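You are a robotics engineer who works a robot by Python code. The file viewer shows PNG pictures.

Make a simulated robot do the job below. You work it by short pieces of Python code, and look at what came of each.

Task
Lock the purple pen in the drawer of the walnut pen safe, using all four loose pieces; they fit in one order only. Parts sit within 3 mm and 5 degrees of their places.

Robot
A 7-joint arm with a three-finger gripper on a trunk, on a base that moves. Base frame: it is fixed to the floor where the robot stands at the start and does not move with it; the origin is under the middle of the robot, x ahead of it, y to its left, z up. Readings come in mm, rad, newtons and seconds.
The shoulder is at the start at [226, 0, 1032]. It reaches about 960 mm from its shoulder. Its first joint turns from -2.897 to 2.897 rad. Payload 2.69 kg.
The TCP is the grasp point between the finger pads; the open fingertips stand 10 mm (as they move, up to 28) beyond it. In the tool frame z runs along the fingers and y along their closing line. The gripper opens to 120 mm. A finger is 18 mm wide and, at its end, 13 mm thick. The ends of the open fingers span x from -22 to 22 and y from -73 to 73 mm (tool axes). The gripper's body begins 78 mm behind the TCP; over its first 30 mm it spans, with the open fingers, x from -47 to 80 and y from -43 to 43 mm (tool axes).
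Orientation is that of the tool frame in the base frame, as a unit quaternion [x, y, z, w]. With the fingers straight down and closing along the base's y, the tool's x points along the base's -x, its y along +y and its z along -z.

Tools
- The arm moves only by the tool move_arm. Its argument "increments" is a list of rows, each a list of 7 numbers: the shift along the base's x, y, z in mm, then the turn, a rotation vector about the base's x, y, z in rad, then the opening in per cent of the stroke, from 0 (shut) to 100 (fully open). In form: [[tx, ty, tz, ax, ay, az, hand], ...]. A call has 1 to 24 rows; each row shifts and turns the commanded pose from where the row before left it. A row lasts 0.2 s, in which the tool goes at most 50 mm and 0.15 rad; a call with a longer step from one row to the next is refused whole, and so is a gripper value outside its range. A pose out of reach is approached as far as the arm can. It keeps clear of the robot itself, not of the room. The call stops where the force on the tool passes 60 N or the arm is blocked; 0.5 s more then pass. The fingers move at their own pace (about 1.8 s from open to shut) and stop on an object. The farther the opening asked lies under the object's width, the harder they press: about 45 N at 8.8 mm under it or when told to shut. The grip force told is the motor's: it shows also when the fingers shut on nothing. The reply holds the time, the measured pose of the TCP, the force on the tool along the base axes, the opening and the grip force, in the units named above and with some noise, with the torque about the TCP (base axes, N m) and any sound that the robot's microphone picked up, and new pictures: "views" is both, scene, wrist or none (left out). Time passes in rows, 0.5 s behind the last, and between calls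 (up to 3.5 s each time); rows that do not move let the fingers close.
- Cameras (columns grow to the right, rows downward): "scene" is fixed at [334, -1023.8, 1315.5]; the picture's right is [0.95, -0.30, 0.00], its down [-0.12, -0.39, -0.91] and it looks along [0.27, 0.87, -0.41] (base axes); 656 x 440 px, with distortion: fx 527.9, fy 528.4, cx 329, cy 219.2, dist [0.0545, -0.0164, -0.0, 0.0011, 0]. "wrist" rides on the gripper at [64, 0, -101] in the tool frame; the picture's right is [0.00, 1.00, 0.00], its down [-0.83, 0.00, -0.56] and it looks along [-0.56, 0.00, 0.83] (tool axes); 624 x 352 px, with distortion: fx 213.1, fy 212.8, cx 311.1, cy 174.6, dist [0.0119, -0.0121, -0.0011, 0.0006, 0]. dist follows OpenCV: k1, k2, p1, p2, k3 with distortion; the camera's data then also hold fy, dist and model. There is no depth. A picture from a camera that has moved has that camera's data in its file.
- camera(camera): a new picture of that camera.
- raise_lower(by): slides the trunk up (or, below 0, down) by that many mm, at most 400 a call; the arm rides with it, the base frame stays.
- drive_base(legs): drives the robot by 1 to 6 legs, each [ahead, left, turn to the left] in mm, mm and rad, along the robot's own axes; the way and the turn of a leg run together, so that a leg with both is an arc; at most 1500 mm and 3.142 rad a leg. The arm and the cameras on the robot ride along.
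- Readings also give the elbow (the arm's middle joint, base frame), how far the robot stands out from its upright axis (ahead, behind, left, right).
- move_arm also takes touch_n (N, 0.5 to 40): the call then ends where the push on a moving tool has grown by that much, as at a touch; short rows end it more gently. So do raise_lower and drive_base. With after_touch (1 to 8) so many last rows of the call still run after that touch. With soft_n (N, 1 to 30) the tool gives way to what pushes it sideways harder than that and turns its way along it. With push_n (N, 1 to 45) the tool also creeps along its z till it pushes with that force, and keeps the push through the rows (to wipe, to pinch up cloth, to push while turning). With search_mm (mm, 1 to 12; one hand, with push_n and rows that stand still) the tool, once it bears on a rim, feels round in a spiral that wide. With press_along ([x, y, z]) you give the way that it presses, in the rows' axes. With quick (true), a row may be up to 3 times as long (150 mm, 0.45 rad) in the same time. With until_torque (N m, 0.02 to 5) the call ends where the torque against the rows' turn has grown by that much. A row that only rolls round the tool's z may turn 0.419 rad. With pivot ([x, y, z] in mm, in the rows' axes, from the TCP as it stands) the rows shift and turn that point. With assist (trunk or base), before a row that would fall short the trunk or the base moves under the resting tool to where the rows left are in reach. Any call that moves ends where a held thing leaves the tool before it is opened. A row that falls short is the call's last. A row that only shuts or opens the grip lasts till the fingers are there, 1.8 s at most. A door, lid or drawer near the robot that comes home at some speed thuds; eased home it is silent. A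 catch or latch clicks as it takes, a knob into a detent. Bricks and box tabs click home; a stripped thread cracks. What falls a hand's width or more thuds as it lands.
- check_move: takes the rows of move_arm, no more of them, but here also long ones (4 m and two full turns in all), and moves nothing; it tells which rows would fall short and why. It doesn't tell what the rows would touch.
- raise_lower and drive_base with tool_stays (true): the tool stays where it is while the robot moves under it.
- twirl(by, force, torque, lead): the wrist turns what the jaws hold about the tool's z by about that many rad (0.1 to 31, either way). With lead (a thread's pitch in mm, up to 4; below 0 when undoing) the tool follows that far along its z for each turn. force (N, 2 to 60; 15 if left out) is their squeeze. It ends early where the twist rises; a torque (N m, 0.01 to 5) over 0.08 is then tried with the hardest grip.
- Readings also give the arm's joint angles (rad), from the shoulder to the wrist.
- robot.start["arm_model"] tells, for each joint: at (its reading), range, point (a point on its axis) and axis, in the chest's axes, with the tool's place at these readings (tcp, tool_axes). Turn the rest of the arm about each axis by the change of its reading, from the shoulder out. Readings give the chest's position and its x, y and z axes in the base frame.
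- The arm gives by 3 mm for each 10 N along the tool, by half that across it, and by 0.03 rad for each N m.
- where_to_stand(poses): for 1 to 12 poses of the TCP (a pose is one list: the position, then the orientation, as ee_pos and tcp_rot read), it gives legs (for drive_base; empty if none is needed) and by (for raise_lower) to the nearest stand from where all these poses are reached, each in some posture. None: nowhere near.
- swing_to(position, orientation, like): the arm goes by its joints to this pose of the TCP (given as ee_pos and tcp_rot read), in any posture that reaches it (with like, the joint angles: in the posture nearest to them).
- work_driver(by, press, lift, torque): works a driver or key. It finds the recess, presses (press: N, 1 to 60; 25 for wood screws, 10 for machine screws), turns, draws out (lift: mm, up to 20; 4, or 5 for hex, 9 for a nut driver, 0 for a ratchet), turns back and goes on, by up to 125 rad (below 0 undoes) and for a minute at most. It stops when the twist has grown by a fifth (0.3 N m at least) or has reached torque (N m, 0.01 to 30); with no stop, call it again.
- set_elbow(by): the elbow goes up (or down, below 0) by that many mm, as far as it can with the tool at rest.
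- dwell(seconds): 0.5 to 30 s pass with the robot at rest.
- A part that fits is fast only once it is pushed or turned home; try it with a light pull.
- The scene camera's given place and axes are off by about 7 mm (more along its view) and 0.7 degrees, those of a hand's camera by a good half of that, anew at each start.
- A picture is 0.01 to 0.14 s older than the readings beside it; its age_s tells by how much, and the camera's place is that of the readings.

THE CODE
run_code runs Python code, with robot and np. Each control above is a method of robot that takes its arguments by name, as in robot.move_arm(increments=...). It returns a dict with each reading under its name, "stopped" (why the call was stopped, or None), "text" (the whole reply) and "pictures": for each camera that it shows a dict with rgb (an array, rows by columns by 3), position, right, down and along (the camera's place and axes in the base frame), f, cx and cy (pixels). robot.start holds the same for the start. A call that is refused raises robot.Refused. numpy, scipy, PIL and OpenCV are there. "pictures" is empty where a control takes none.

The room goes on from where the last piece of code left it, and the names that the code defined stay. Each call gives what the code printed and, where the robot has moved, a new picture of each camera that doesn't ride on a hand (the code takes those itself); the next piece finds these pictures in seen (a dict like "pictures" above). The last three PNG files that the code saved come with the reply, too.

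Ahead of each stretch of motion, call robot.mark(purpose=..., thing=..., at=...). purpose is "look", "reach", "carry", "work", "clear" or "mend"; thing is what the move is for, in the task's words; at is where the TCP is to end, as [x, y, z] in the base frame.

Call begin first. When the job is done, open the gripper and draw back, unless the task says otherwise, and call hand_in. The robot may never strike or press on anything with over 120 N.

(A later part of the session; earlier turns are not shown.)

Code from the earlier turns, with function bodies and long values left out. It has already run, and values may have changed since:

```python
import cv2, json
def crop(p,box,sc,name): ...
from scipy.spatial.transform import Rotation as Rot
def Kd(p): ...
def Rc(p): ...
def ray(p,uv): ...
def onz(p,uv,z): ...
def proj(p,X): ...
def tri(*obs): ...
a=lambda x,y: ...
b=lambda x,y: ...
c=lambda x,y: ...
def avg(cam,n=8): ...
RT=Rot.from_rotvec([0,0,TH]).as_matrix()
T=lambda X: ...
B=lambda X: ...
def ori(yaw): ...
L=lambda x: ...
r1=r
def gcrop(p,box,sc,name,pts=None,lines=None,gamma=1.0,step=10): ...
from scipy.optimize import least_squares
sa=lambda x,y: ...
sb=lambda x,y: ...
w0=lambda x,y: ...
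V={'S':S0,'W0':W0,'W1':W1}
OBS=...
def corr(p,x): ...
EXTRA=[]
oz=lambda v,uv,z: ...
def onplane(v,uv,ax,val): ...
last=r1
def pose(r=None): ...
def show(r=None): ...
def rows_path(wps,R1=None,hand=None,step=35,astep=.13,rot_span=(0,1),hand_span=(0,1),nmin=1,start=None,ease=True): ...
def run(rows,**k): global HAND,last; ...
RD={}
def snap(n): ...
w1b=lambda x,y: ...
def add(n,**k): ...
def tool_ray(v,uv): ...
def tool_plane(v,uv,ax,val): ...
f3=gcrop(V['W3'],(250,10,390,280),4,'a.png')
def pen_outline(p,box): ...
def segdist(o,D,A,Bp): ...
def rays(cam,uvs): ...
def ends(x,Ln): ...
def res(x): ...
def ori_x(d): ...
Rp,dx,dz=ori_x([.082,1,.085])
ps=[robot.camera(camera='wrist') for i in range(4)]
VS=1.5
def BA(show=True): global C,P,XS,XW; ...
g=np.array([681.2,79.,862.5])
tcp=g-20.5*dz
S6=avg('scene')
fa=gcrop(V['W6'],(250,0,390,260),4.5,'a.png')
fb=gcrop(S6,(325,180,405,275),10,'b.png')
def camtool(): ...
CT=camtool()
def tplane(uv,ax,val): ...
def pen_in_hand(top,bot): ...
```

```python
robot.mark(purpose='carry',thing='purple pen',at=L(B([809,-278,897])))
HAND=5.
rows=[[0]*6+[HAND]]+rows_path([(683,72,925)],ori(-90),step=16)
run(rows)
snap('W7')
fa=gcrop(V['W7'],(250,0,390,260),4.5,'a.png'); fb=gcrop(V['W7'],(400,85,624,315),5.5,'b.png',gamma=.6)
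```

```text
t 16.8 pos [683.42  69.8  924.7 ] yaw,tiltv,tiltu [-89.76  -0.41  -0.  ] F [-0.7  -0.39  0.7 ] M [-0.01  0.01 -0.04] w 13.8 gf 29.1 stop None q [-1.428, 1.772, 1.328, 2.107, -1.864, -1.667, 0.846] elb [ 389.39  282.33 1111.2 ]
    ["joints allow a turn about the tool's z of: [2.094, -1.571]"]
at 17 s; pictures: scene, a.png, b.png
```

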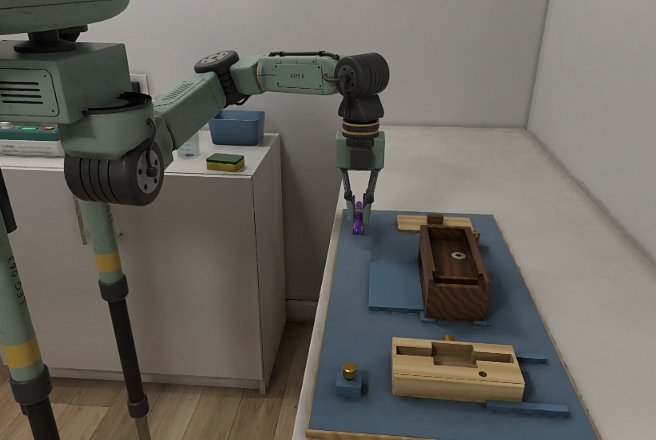

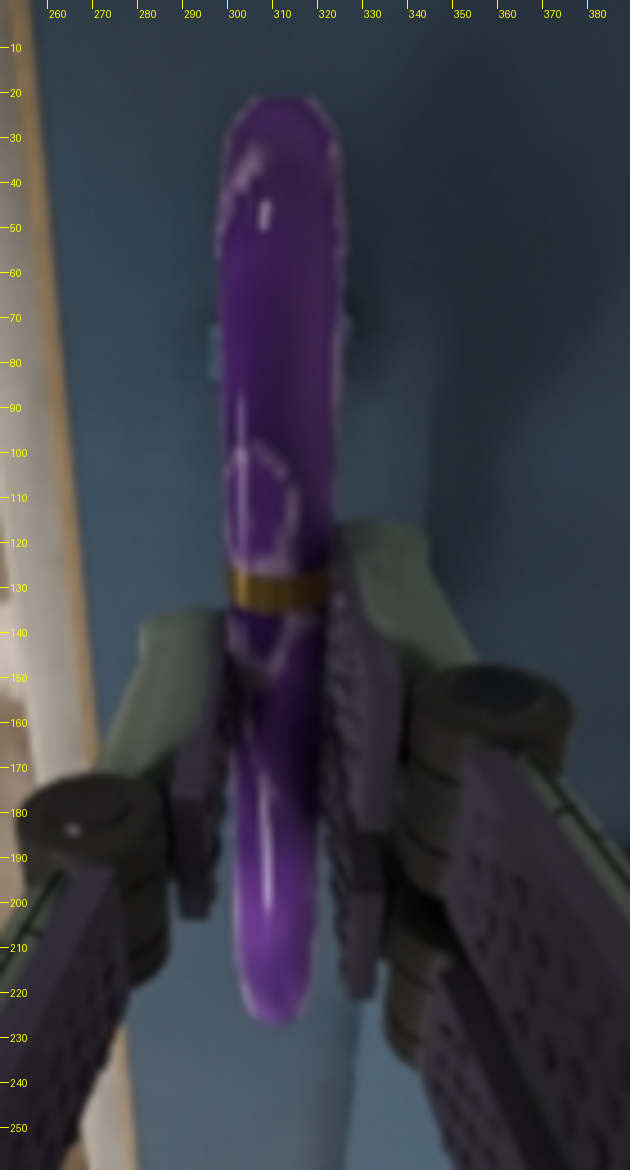

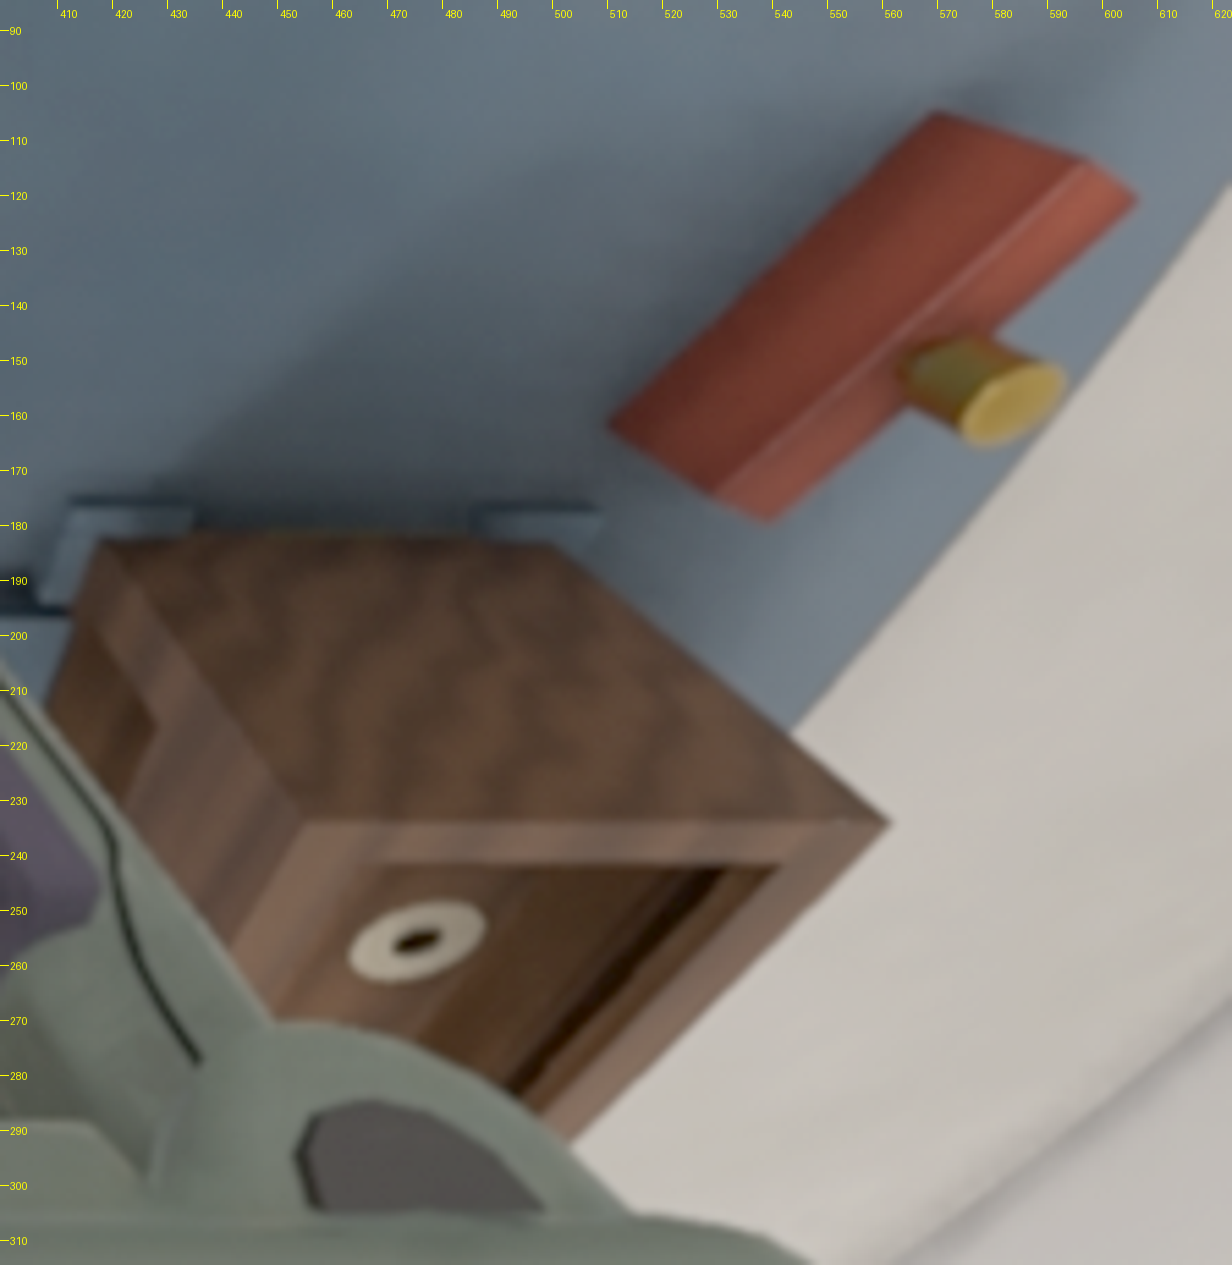

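```python
add('washer',W7=fb(418,941));add('safeTL',W7=fb(307,820));add('safeTR',W7=fb(895,821));add('keytop',W7=fb(1013,404));add('keyA',W7=fb(1140,199));add('keyB',W7=fb(770,526));add('keyAb',W7=fb(935,108));add('keyBb',W7=fb(604,426));add('keyC',W7=fb(1090,158));add('keyD',W7=fb(711,497));add('safeFLb',W7=fb(100,541))
f5=lambda x,y:(410+x/5.5-.5,85+y/5.5-.5); f7=fb
add('openTL',W7=fb(158,724),W5=f5(198,776)); add('inTR',W7=fb(784,865),W5=f5(915,886),S=sa(637,233)); add('inTL',W7=fb(372,864),W5=f5(443,914),S=sa(340,217))
run(rows_path([(690,20,958),(738,-175,965)],ori(-22),step=36))
snap('W8'); crop(V['W8'],(0,0,624,352),2.4,'c.png')
```

```text
t 19.3 pos [ 738.39 -173.31  964.3 ] yaw,tiltv,tiltu [-21.79   0.23  -0.11] F [ 0.52 -0.22  0.4 ] M [0.   0.04 0.02] w 13.8 gf 28.6 stop None q [-0.771, 1.934, 1.382, 1.895, -1.977, -1.621, -0.792] elb [ 570.65  148.7  1168.  ]
    ["joints allow a turn about the tool's z of: [3.84, -2.269]"]
at 19 s; pictures: scene, c.png
```

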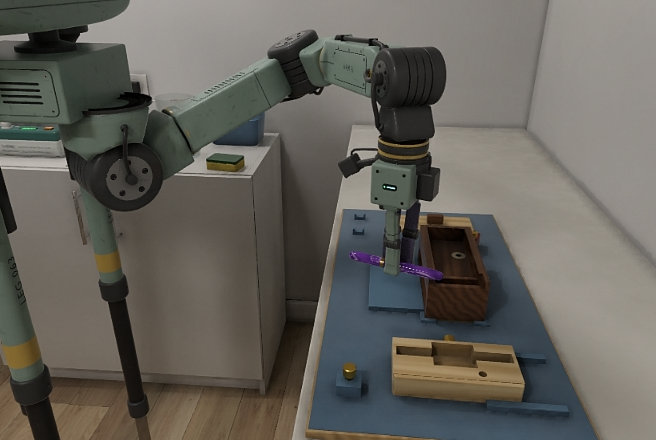

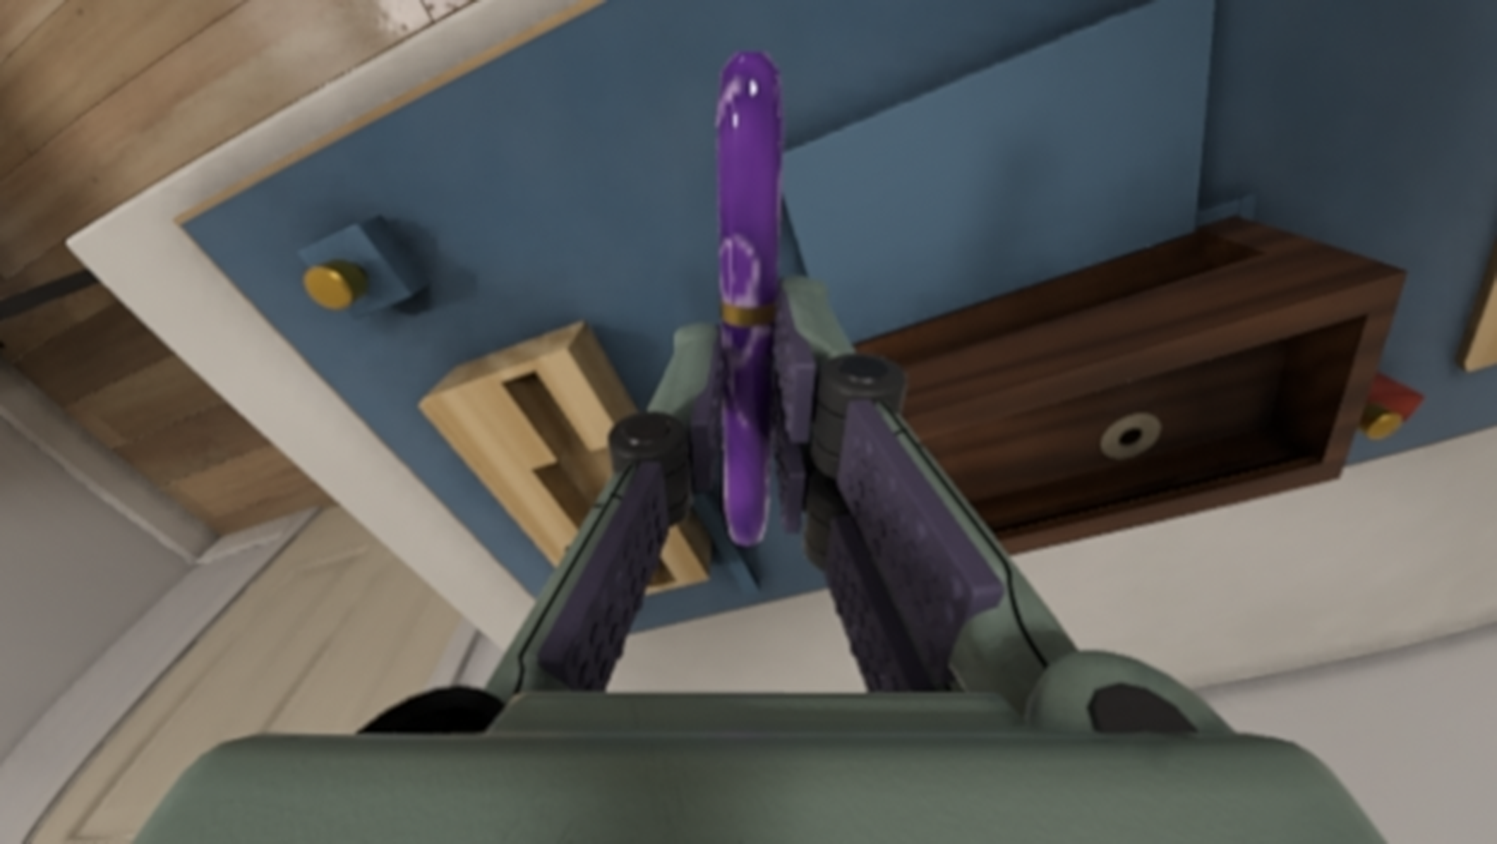

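```python
run(rows_path([(800,-268,955),(809.5,-277.7,924)],ori(-1.95),step=30))
snap('W9'); S9=avg('scene')
f8a=gcrop(V['W8'],(110,75,310,255),6,'a.png'); f8b=gcrop(V['W8'],(310,0,610,240),4.5,'b.png',gamma=.6); f9=gcrop(V['W9'],(0,0,624,300),2.4,'c.png',gamma=.7,step=20)
```

```text
t 20.8 pos [ 808.95 -279.62  924.4 ] yaw,tiltv,tiltu [-2.01 -0.34  0.06] F [-0.37 -0.15 -0.3 ] M [0.   0.04 0.02] w 13.8 gf 28.6 stop None q [-0.4, 1.871, 1.545, 1.559, -1.866, -1.599, -1.136] elb [ 633.2    38.18 1140.8 ]
    ["joints allow a turn about the tool's z of: [4.189, -1.92]"]
at 21 s; pictures: scene, a.png, b.png, c.png
```

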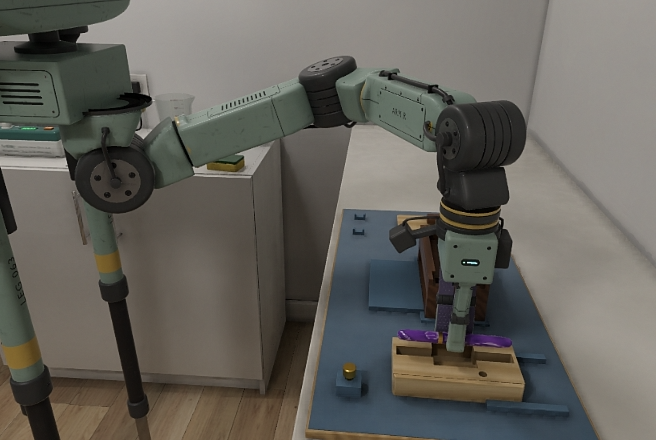

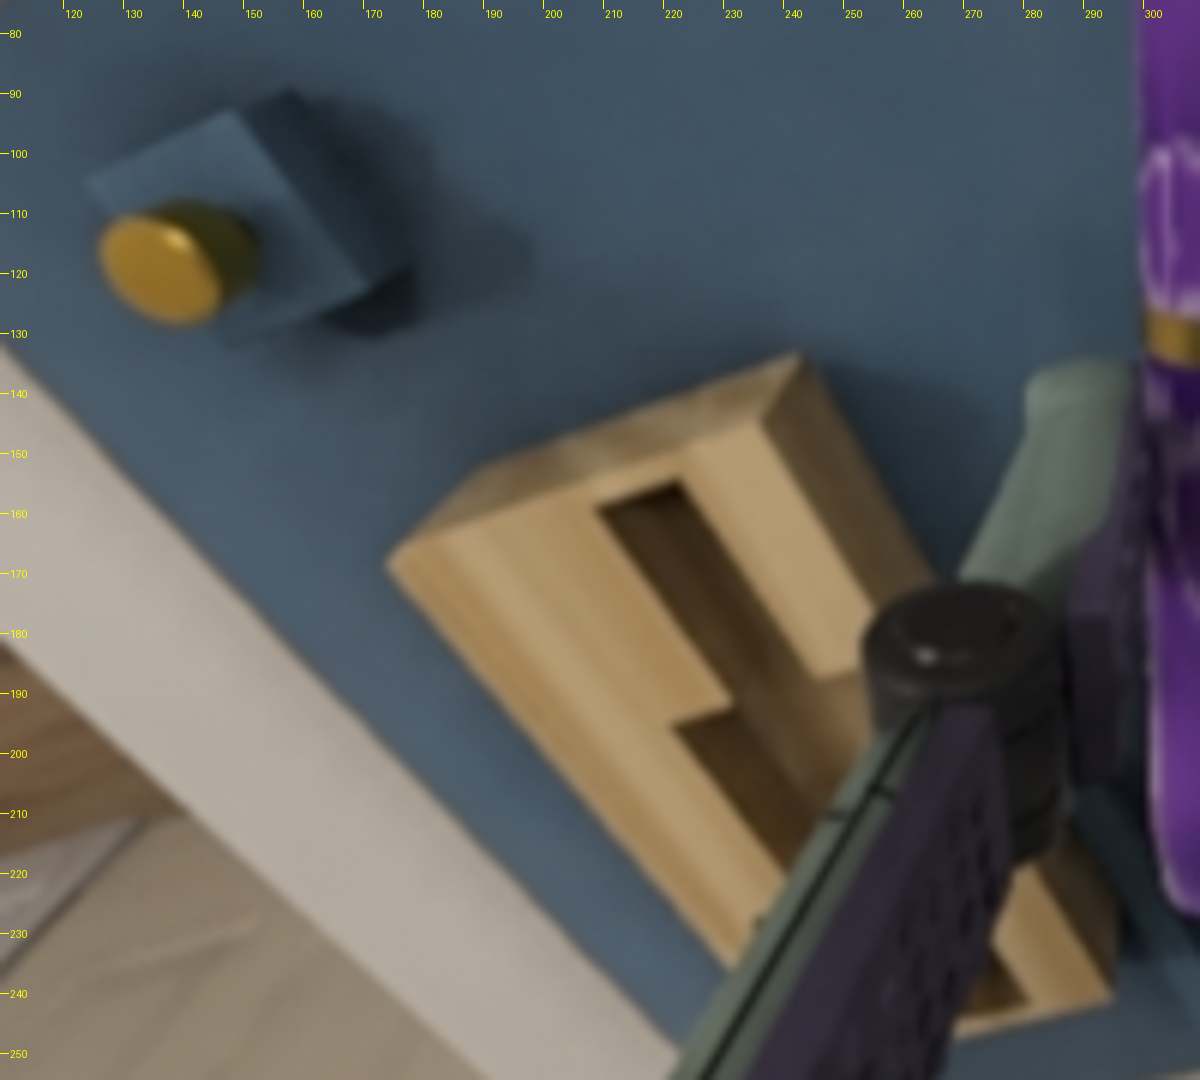

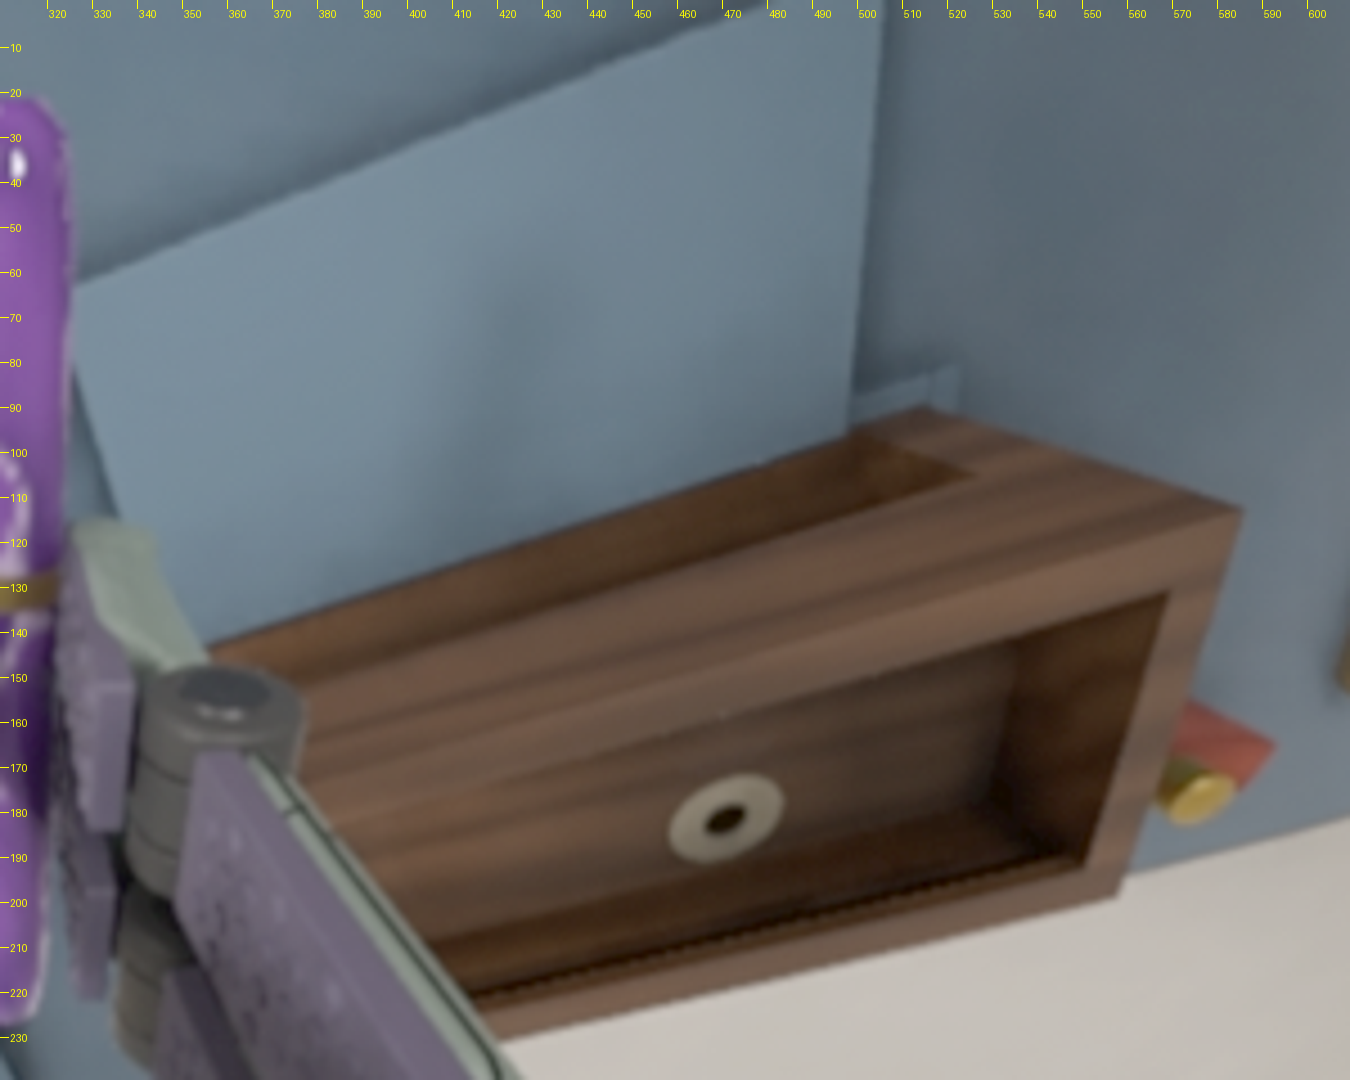

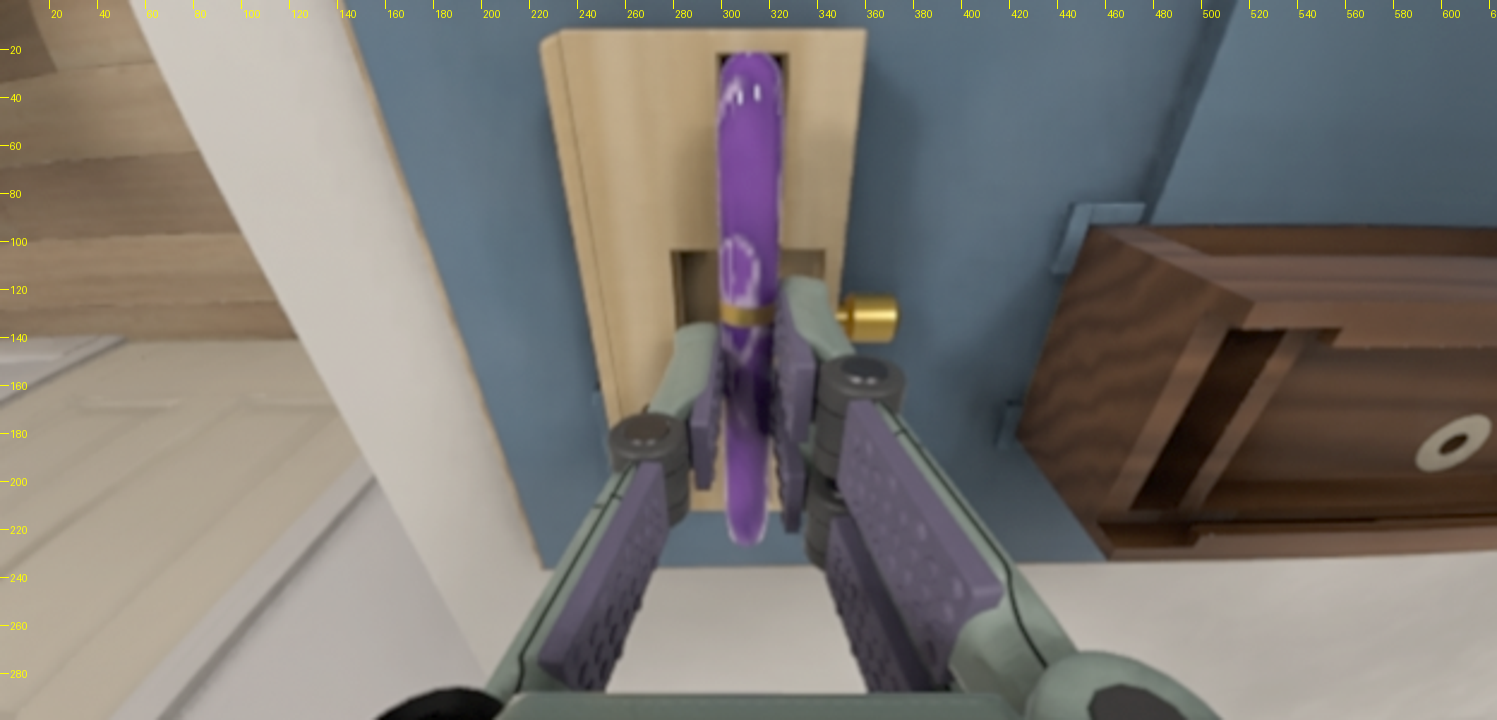

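```python
f9a=gcrop(V['W9'],(215,0,385,235),5.5,'a.png'); f9b=gcrop(V['W9'],(410,75,624,245),7,'b.png',gamma=.55); f9c=gcrop(S9,(385,300,535,410),9,'c.png')
```

```text
at 21 s; pictures: a.png, b.png, c.png
```

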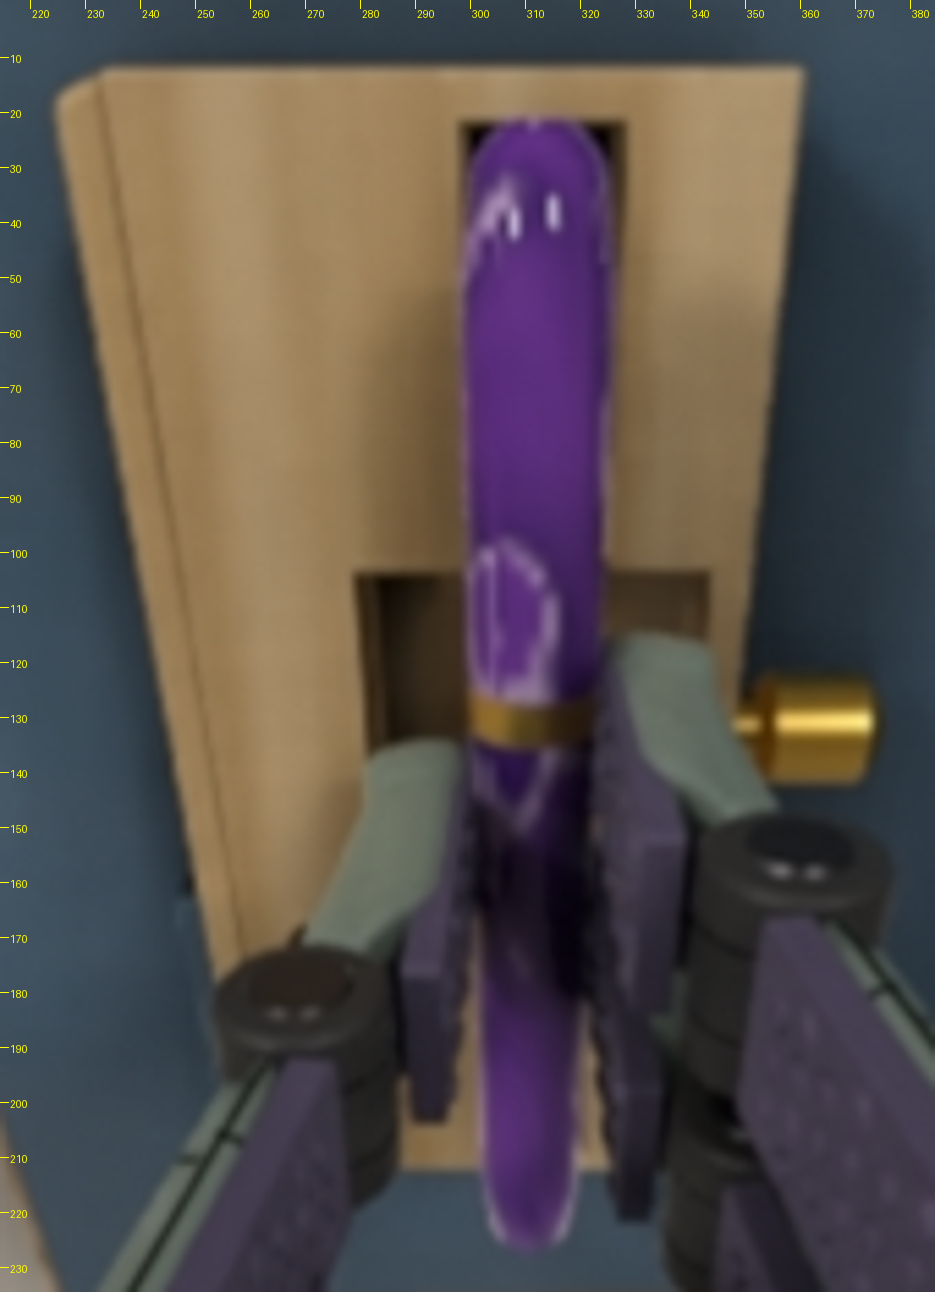

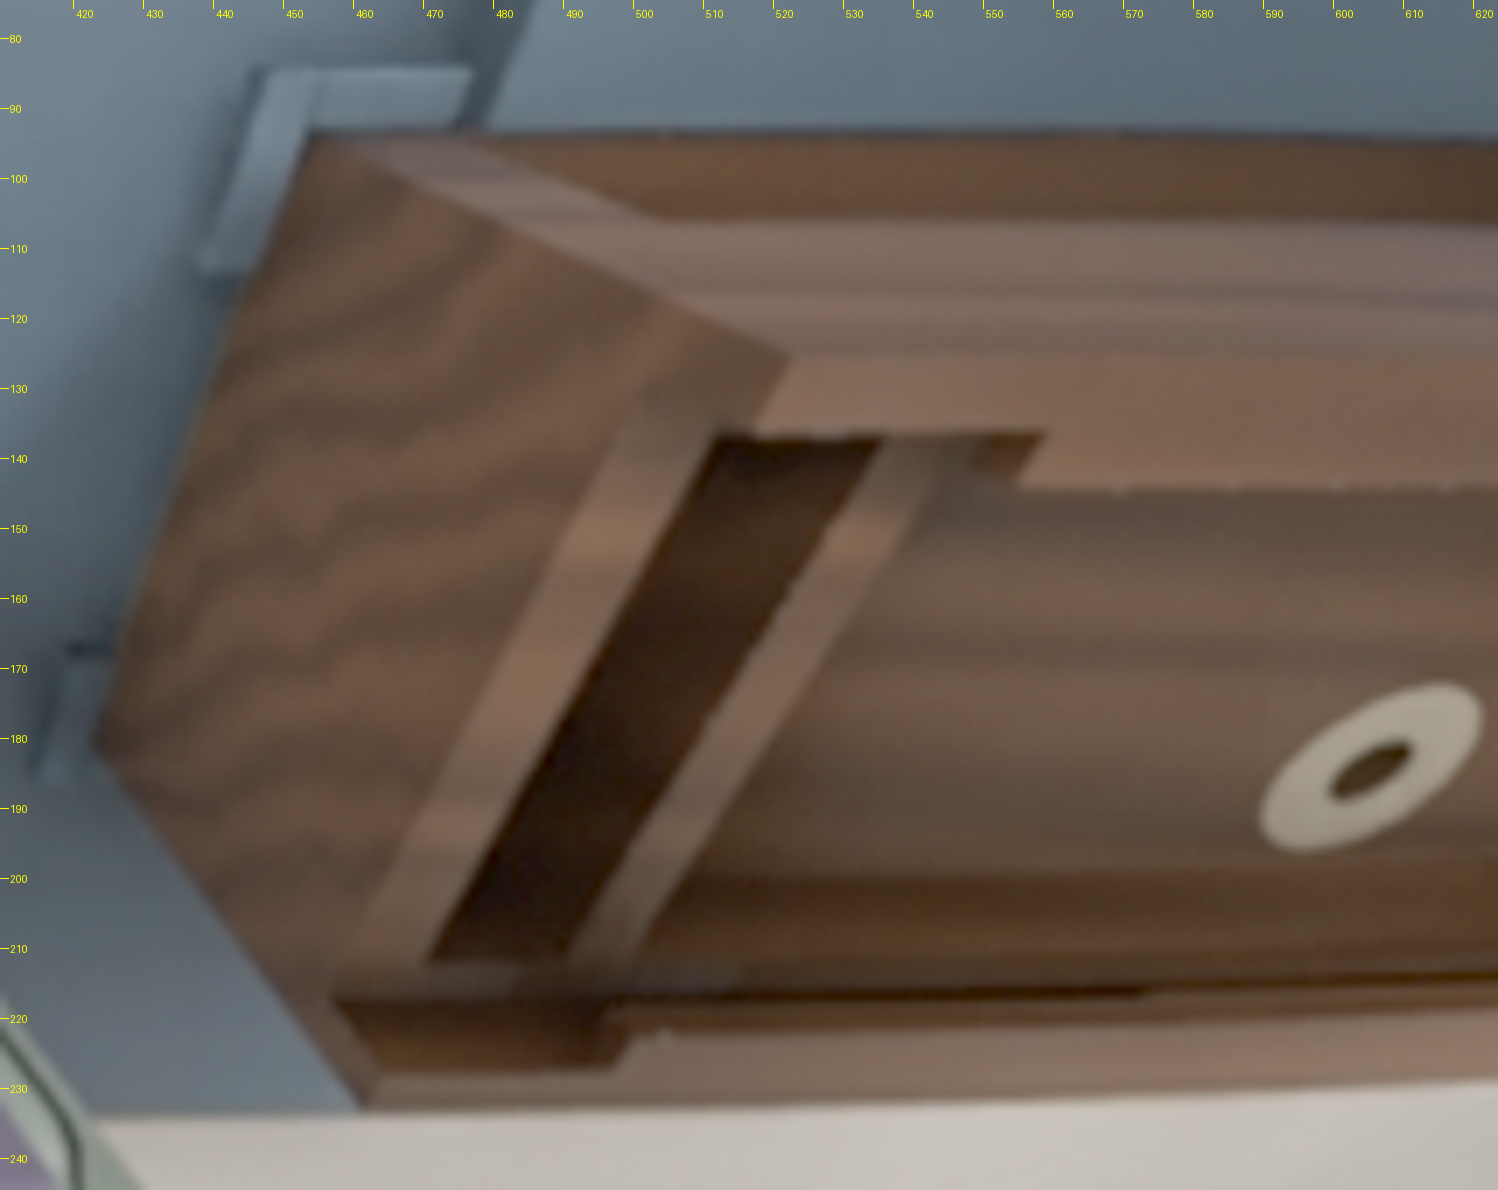

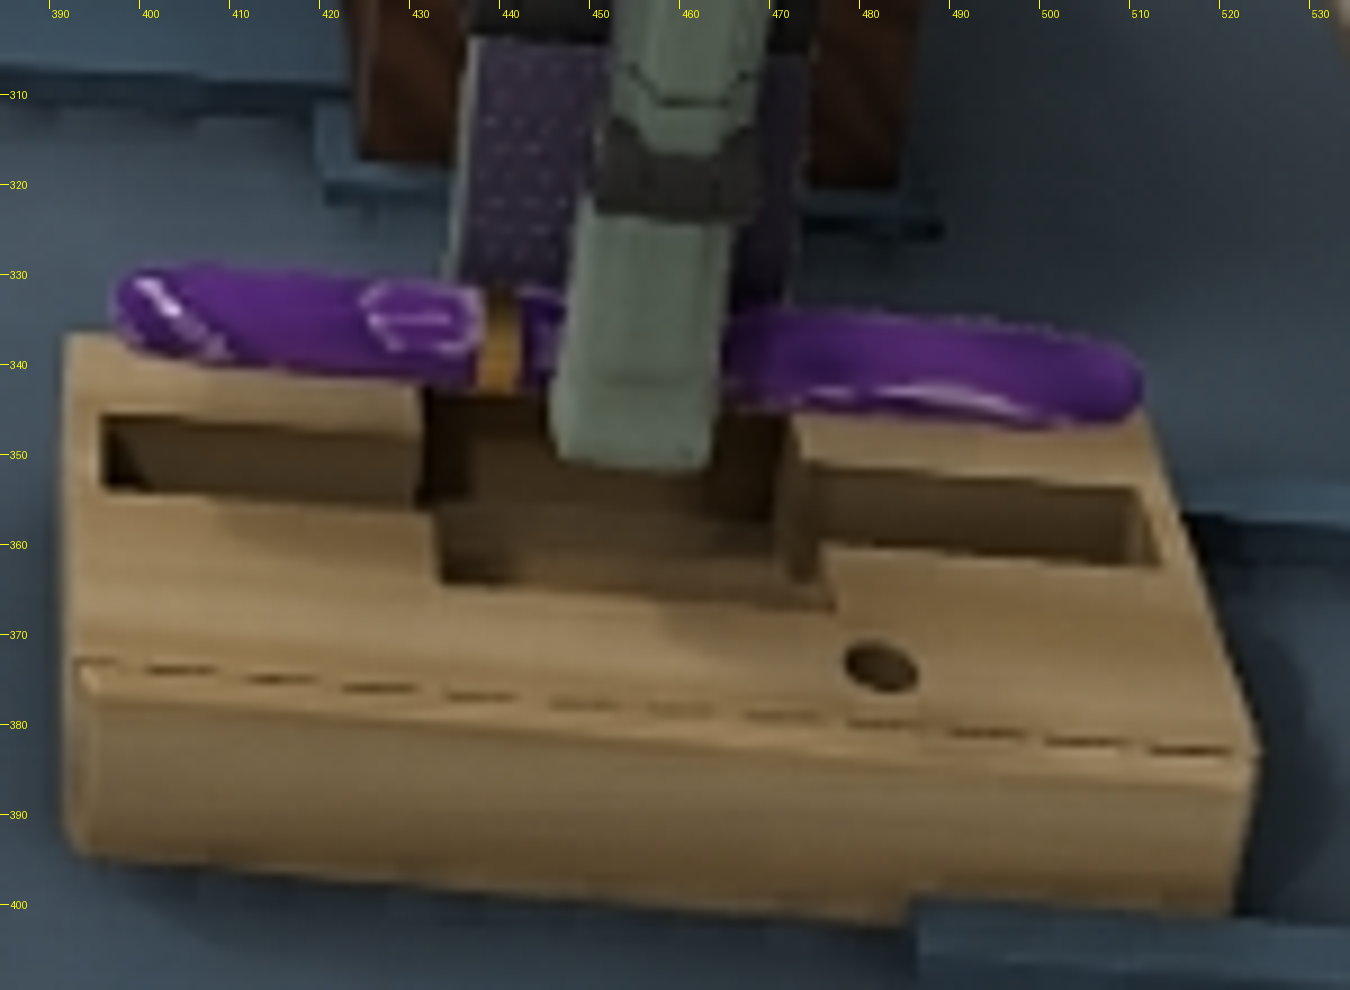

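```python
w1c=lambda x,y:(125+x/8-.5,70+y/8-.5); w1a=lambda x,y:(x/7-.5,40+y/7-.5)
add('pintop',W8=f8a(160,270));add('dr1',W8=f8a(757,418),W9=f9a(805,66));add('dr2',W8=f8a(1116,999));add('slot1',W8=f8a(680,477),W9=f9a(628,121));add('slot4',W8=f8a(594,507),W9=f9a(458,121));add('slot2',W8=f8a(1033,1004));add('w4',W8=f8a(670,725),W9=f9a(353,571));add('w1',W9=f9a(713,570))
add('dr1b',W8=f8a(799,348),W1=w1a(682,411))
add('blk1',W8=f8a(235,108),W1=w1a(214,90));add('blk2',W8=f8a(368,286),W1=w1a(298,250));add('blk4',W8=f8a(82,178),S=b(131,378))
add('washer',W8=f8b(726,819),W9=f9b(1370,771));add('safeTL',W8=f8b(1244,509));add('safeTR',W8=f8b(1119,898));add('inTL',W8=f8b(1171,589));add('inTR',W8=f8b(1085,866));add('openTL',W8=f8b(981,473),W1=w1c(1046,573));add('keytop',W8=f8b(1201,798));add('keyA',W8=f8b(1278,744));add('safeFLb',W8=f8b(922,405))
add('safeNL',W9=f9b(795,353));add('safeNR',W9=f9b(364,1112),S=sa(839,657));add('openTR',W9=f9b(665,222),W1=w1c(270,552))
add('lipL1',W9=f9b(1050,430),S=sa(377,568),W1=w1c(222,668));add('lipL2',W9=f9b(1014,488),S=sa(402,569),W1=w1c(231,693));add('lipR1',W9=f9b(612,1071),S=sa(782,590));add('lipR2',W9=f9b(635,1038),S=sa(751,589))
add('wallL',W9=f9b(752,434),S=sa(384,635));add('wallR',W9=f9b(383,1074),S=sa(808,655))
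add('ks3',W9=f9b(423,962),S=sa(759,686));add('ks2',W9=f9b(560,960),S=sa(742,640))
add('nose1',W9=f9a(55,98),S=sb(93,466),W8=f8a(384,565))
for k in('penA','penB'): OBS.pop(k)
BA()
CT=camtool(); print(CT['position'])
def tcp_of(v):
    R=Rc(C[v]).T@Rc(CT); return T(C[v]['position']-R@CT['position']),RT.T@R
def in_tool(v,X):
    p,R=tcp_of(v); return (np.array(X)-p)@R
print('tcp',tcp_of('W9'))
for n in('slot1','slot2','slot3','slot4','w1','w2','w3','w4'): print(n,in_tool('W9',P[n]))
print(pen_in_hand(f9a(540,116),f9a(530,1249)),[tplane(f9a(*q),2,19) for q in[(463,300),(614,300),(481,1120),(581,1120)]],tplane(f9a(366,775),0,9),tplane(f9a(715,670),0,22))
```

```text
scene [0.79 3.06 7.56] [-0.33  0.29  0.2 ] wrist [-0.41  0.36 -1.1 ] [-0.13  0.09 -0.01]
mat1 [647.42 230.02 852.19] {'S': 0.8, 'W0': 0.3, 'W1': 0.4}
mat3 [960.62 225.31 851.11] {'S': 0.2, 'W0': 0.4, 'W1': 0.3}
washer [846.57 -50.16 898.95] {'S': 0.4, 'W0': 0.3, 'W1': 0.2, 'W5': 0.3, 'W7': 0.3, 'W8': 0.3, 'W9': 0.1}
plat1 [704.9   -4.89 860.57] {'S': 0.3, 'W0': 0.5, 'W1': 0.3, 'W2': 0.4, 'W3': 0.1}
plat2 [ 703.   -150.56  861.35] {'S': 0.1, 'W1': 0.1}
safeTL [788.96  10.61 922.77] {'S': 0.4, 'W0': 0.3, 'W1': 0.6, 'W5': 0.4, 'W7': 0.2, 'W8': 0.5}
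safeTR [872.31   9.47 922.73] {'S': 0.3, 'W0': 0.3, 'W1': 0.7, 'W2': 0.5, 'W4': 0.7, 'W5': 0.2, 'W7': 0.1, 'W8': 0.5}
safeNL [ 785.64 -168.82  922.93] {'S': 0.3, 'W1': 0.3, 'W9': 0.2}
safeFLb [788.63  10.13 857.76] {'W0': 0.7, 'W1': 0.5, 'W5': 0.2, 'W7': 0.1, 'W8': 0.1}
dr1 [ 734.05 -250.02  882.34] {'S': 0.3, 'W1': 0.1, 'W8': 0.4, 'W9': 0.3}
dr2 [ 884.18 -254.16  881.94] {'S': 0.1, 'W1': 0.1, 'W8': 0.1}
drhole [ 836.97 -311.98  882.17] {'S': 0.1, 'W1': 0.1}
slot1 [ 738.1  -267.47  882.41] {'S': 0.2, 'W1': 0.3, 'W8': 0.1, 'W9': 0.1}
slot2 [ 878.86 -272.26  882.21] {'S': 0.1, 'W1': 0.4, 'W8': 0.3}
slot3 [ 878.08 -288.71  882.04] {'S': 0.1, 'W1': 0.1}
slot4 [ 737.58 -284.45  882.22] {'S': 0.4, 'W1': 0.2, 'W8': 0.2, 'W9': 0.2}
w1 [ 783.03 -256.22  882.19] {'S': 0.1, 'W1': 0.1, 'W9': 0.0}
w2 [ 834.68 -258.81  882.54] {'S': 0.3, 'W1': 0.4}
w3 [ 833.14 -301.72  882.54] {'S': 0.1, 'W1': 0.1}
w4 [ 781.8  -300.12  882.24] {'S': 0.2, 'W1': 0.3, 'W8': 0.1, 'W9': 0.3}
pintop [ 680.2  -316.22  886.05] {'S': 0.1, 'W1': 0.2, 'W8': 0.1}
keytop [890.11  57.05 889.94] {'W0': 0.9, 'W1': 0.2, 'W2': 0.3, 'W3': 0.5, 'W4': 0.2, 'W5': 0.5, 'W7': 0.4, 'W8': 0.1}
lidA [760.05 194.14 859.67] {'W2': 0.4, 'W1': 0.5, 'S': 0.3, 'W3': 0.4}
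lidB [907.64 193.92 858.61] {'W2': 0.1, 'W1': 0.3, 'S': 0.4, 'W4': 0.2}
lidC [906.32 123.28 859.48] {'W2': 0.1, 'W1': 0.7, 'W3': 0.1, 'W4': 0.3}
lidD [759.55 123.89 859.61] {'W2': 0.4, 'W1': 0.9, 'W0': 0.4, 'W3': 0.3, 'W4': 0.8}
lh1 [818.08 165.05 876.6 ] {'W2': 0.3, 'S': 0.4, 'W3': 0.1, 'W4': 0.4}
lh2 [848.48 165.05 876.81] {'W2': 0.2, 'S': 0.4, 'W1': 0.2, 'W3': 0.1, 'W4': 0.1}
lh3 [848.9  152.09 876.51] {'W2': 0.2, 'W1': 0.2, 'W3': 0.4, 'W4': 0.5}
keyA [901.33  84.39 880.14] {'W2': 1.2, 'W1': 1.5, 'W3': 1.4, 'W4': 1.6, 'W7': 1.1, 'W8': 7.1}
keyB [884.9   26.98 876.73] {'W2': 0.3, 'W1': 0.6, 'W3': 0.1, 'W4': 0.3, 'W5': 0.2, 'W7': 0.2}
keyAb [894.85  87.61 853.83] {'W2': 0.2, 'W1': 0.2, 'W3': 0.0, 'W4': 0.2, 'W5': 0.1, 'W7': 0.1}
keyBb [873.78  31.39 852.53] {'W2': 0.1, 'W1': 0.7, 'W3': 0.1, 'W4': 0.4, 'W5': 0.3, 'W7': 0.1}
band [683.49 158.68 873.54] {'W2': 0.4, 'W1': 0.8}
restB [683.21 177.48 866.45] {'W2': 0.4, 'W1': 0.3, 'W3': 0.3}
restA [682.28 107.62 866.32] {'W2': 0.3, 'W1': 0.1, 'W4': 0.3, 'W5': 0.5}
thumb [666.94 134.32 923.39] {'W2': 0.0, 'S': 0.1}
fing2 [700.02 120.94 922.96] {'W2': 0.0, 'S': 0.1}
lh4 [817.86 152.52 877.26] {'W3': 0.1, 'W4': 0.2}
keyC [894.4   87.73 876.56] {'W3': 0.4, 'W5': 0.1, 'W7': 0.4}
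keyD [873.32  31.75 875.83] {'W3': 0.9, 'W4': 0.5, 'W5': 0.5, 'W7': 0.7}
band2 [682.29 108.79 875.05] {'W4': 0.3, 'S': 0.1, 'W5': 0.2}
openTL [788.29  -3.28 890.55] {'W7': 0.2, 'W5': 0.1, 'W8': 0.1, 'W1': 0.3}
inTR [861.13   1.13 922.9 ] {'W7': 0.2, 'W5': 0.2, 'S': 0.3, 'W8': 0.3}
inTL [800.25   2.32 923.17] {'W7': 1.0, 'W5': 0.3, 'S': 0.4, 'W8': 0.2}
dr1b [ 732.62 -249.77  856.07] {'W8': 0.1, 'W1': 0.2}
blk1 [ 665.62 -300.98  869.97] {'W8': 0.3, 'W1': 0.4}
blk2 [ 695.01 -302.6   868.93] {'W8': 0.2, 'W1': 0.3}
blk4 [ 665.07 -330.94  869.75] {'W8': 0.1, 'S': 0.2}
safeNR [ 868.31 -171.05  923.5 ] {'W9': 0.1, 'S': 0.2}
openTR [ 785.9 -154.   890.2] {'W9': 0.2, 'W1': 0.6}
lipL1 [ 792.23 -145.75  923.32] {'W9': 0.1, 'S': 0.0, 'W1': 0.3}
lipL2 [ 797.   -145.97  923.55] {'W9': 0.1, 'S': 0.2, 'W1': 0.5}
lipR1 [ 863.29 -147.35  923.15] {'W9': 0.1, 'S': 0.1}
lipR2 [ 857.78 -147.97  923.71] {'W9': 0.1, 'S': 0.3}
wallL [ 787.04 -179.83  933.43] {'W9': 0.3, 'S': 2.9}
wallR [ 863.07 -170.75  923.1 ] {'W9': 0.2, 'S': 0.4}
ks3 [ 857.94 -162.    912.11] {'W9': 0.1, 'S': 0.2}
ks2 [ 857.25 -148.43  913.12] {'W9': 0.0, 'S': 0.1}
nose1 [ 734.39 -324.77  882.23] {'W9': 0.2, 'S': 0.1, 'W8': 0.4}
W0 vs reported cam [-0.66 -0.42 -0.25] in tool by move reading [  63.27   -2.14 -103.1 ]
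W1 vs reported cam [-0.41  0.35  0.85] in tool by move reading [  65.39   -1.67 -103.36]
W2 vs reported cam [-0.35 -0.74  0.49] in tool by move reading [  64.11   -2.39 -104.43]
W3 vs reported cam [ 0.23 -0.88  0.17] in tool by move reading [  64.51   -1.86 -103.83]
W4 vs reported cam [0.14 0.09 0.6 ] in tool by move reading [  63.84   -1.51 -103.75]
W5 vs reported cam [-1.4  -0.58  0.83] in tool by move reading [  64.11   -0.35 -104.34]
W6 vs reported cam [-0.  0.  0.] in tool by move reading [  64.13   -1.   -102.32]
W7 vs reported cam [-1.12  0.88  1.13] in tool by move reading [  65.07   -2.6  -104.26]
W8 vs reported cam [-0.61  0.04  0.16] in tool by move reading [  66.12   -0.99 -103.48]
W9 vs reported cam [-1.31  1.04  1.1 ] in tool by move reading [  66.82   -0.57 -104.31]
[  64.74   -1.51 -103.72]
tcp (array([ 806.71, -278.42,  924.85]), array([[-1.  ,  0.04,  0.  ],
       [ 0.04,  1.  ,  0.  ],
       [-0.  ,  0.  , -1.  ]]))
slot1 [69.12  8.35 42.21]
slot2 [-71.72   8.58  42.95]
slot3 [-71.53  -7.89  43.06]
slot4 [69.04 -8.64 42.34]
w1 [24.62 21.19 42.64]
w2 [-27.09  20.45  42.49]
w3 [-27.08 -22.49  42.34]
w4 [ 24.28 -22.72  42.44]
[ 1.33 18.92] [array([55.12, -7.53, 19.  ]), array([55.2 ,  6.23, 19.  ]), array([-43.97,  -7.64,  19.  ]), array([-43.9 ,   6.22,  19.  ])] [  9.   -19.48  16.86] [22.   18.06 14.92]
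at 21 s; pictures: none, as the robot has not moved
```

```python
OBS['keyA'].pop('W8'); OBS.pop('wallL')
def rel(d,n=1,rot=(0,0,0),hand=None):
    return [L(B(np.array(d,float)/n))+L(B(np.radians(rot))/n)+[float(HAND if hand is None else hand)] for i in range(n)]
robot.mark(purpose='carry',thing='purple pen',at=L(B([809,-278,889])))
run(rel([2.2,.2,-9],1)+rel([0,0,-26.5],6),touch_n=3)
snap('W10'); S10=avg('scene')
fa=gcrop(V['W10'],(185,0,415,275),4.5,'a.png'); fc=gcrop(S10,(385,300,535,410),9,'c.png')
```

```text
t 22.7 pos [ 809.71 -278.02  890.4 ] yaw,tiltv,tiltu [-2.13 -0.34  0.06] F [ 0.15 -0.91 -0.5 ] M [-0.01  0.02 -0.01] w 13.8 gf 28.4 stop None q [-0.401, 1.82, 1.578, 1.58, -1.815, -1.56, -1.143] elb [ 639.97   40.92 1119.5 ]
    ["joints allow a turn about the tool's z of: [4.014, -1.92]"]
at 23 s; pictures: scene, a.png, c.png
```

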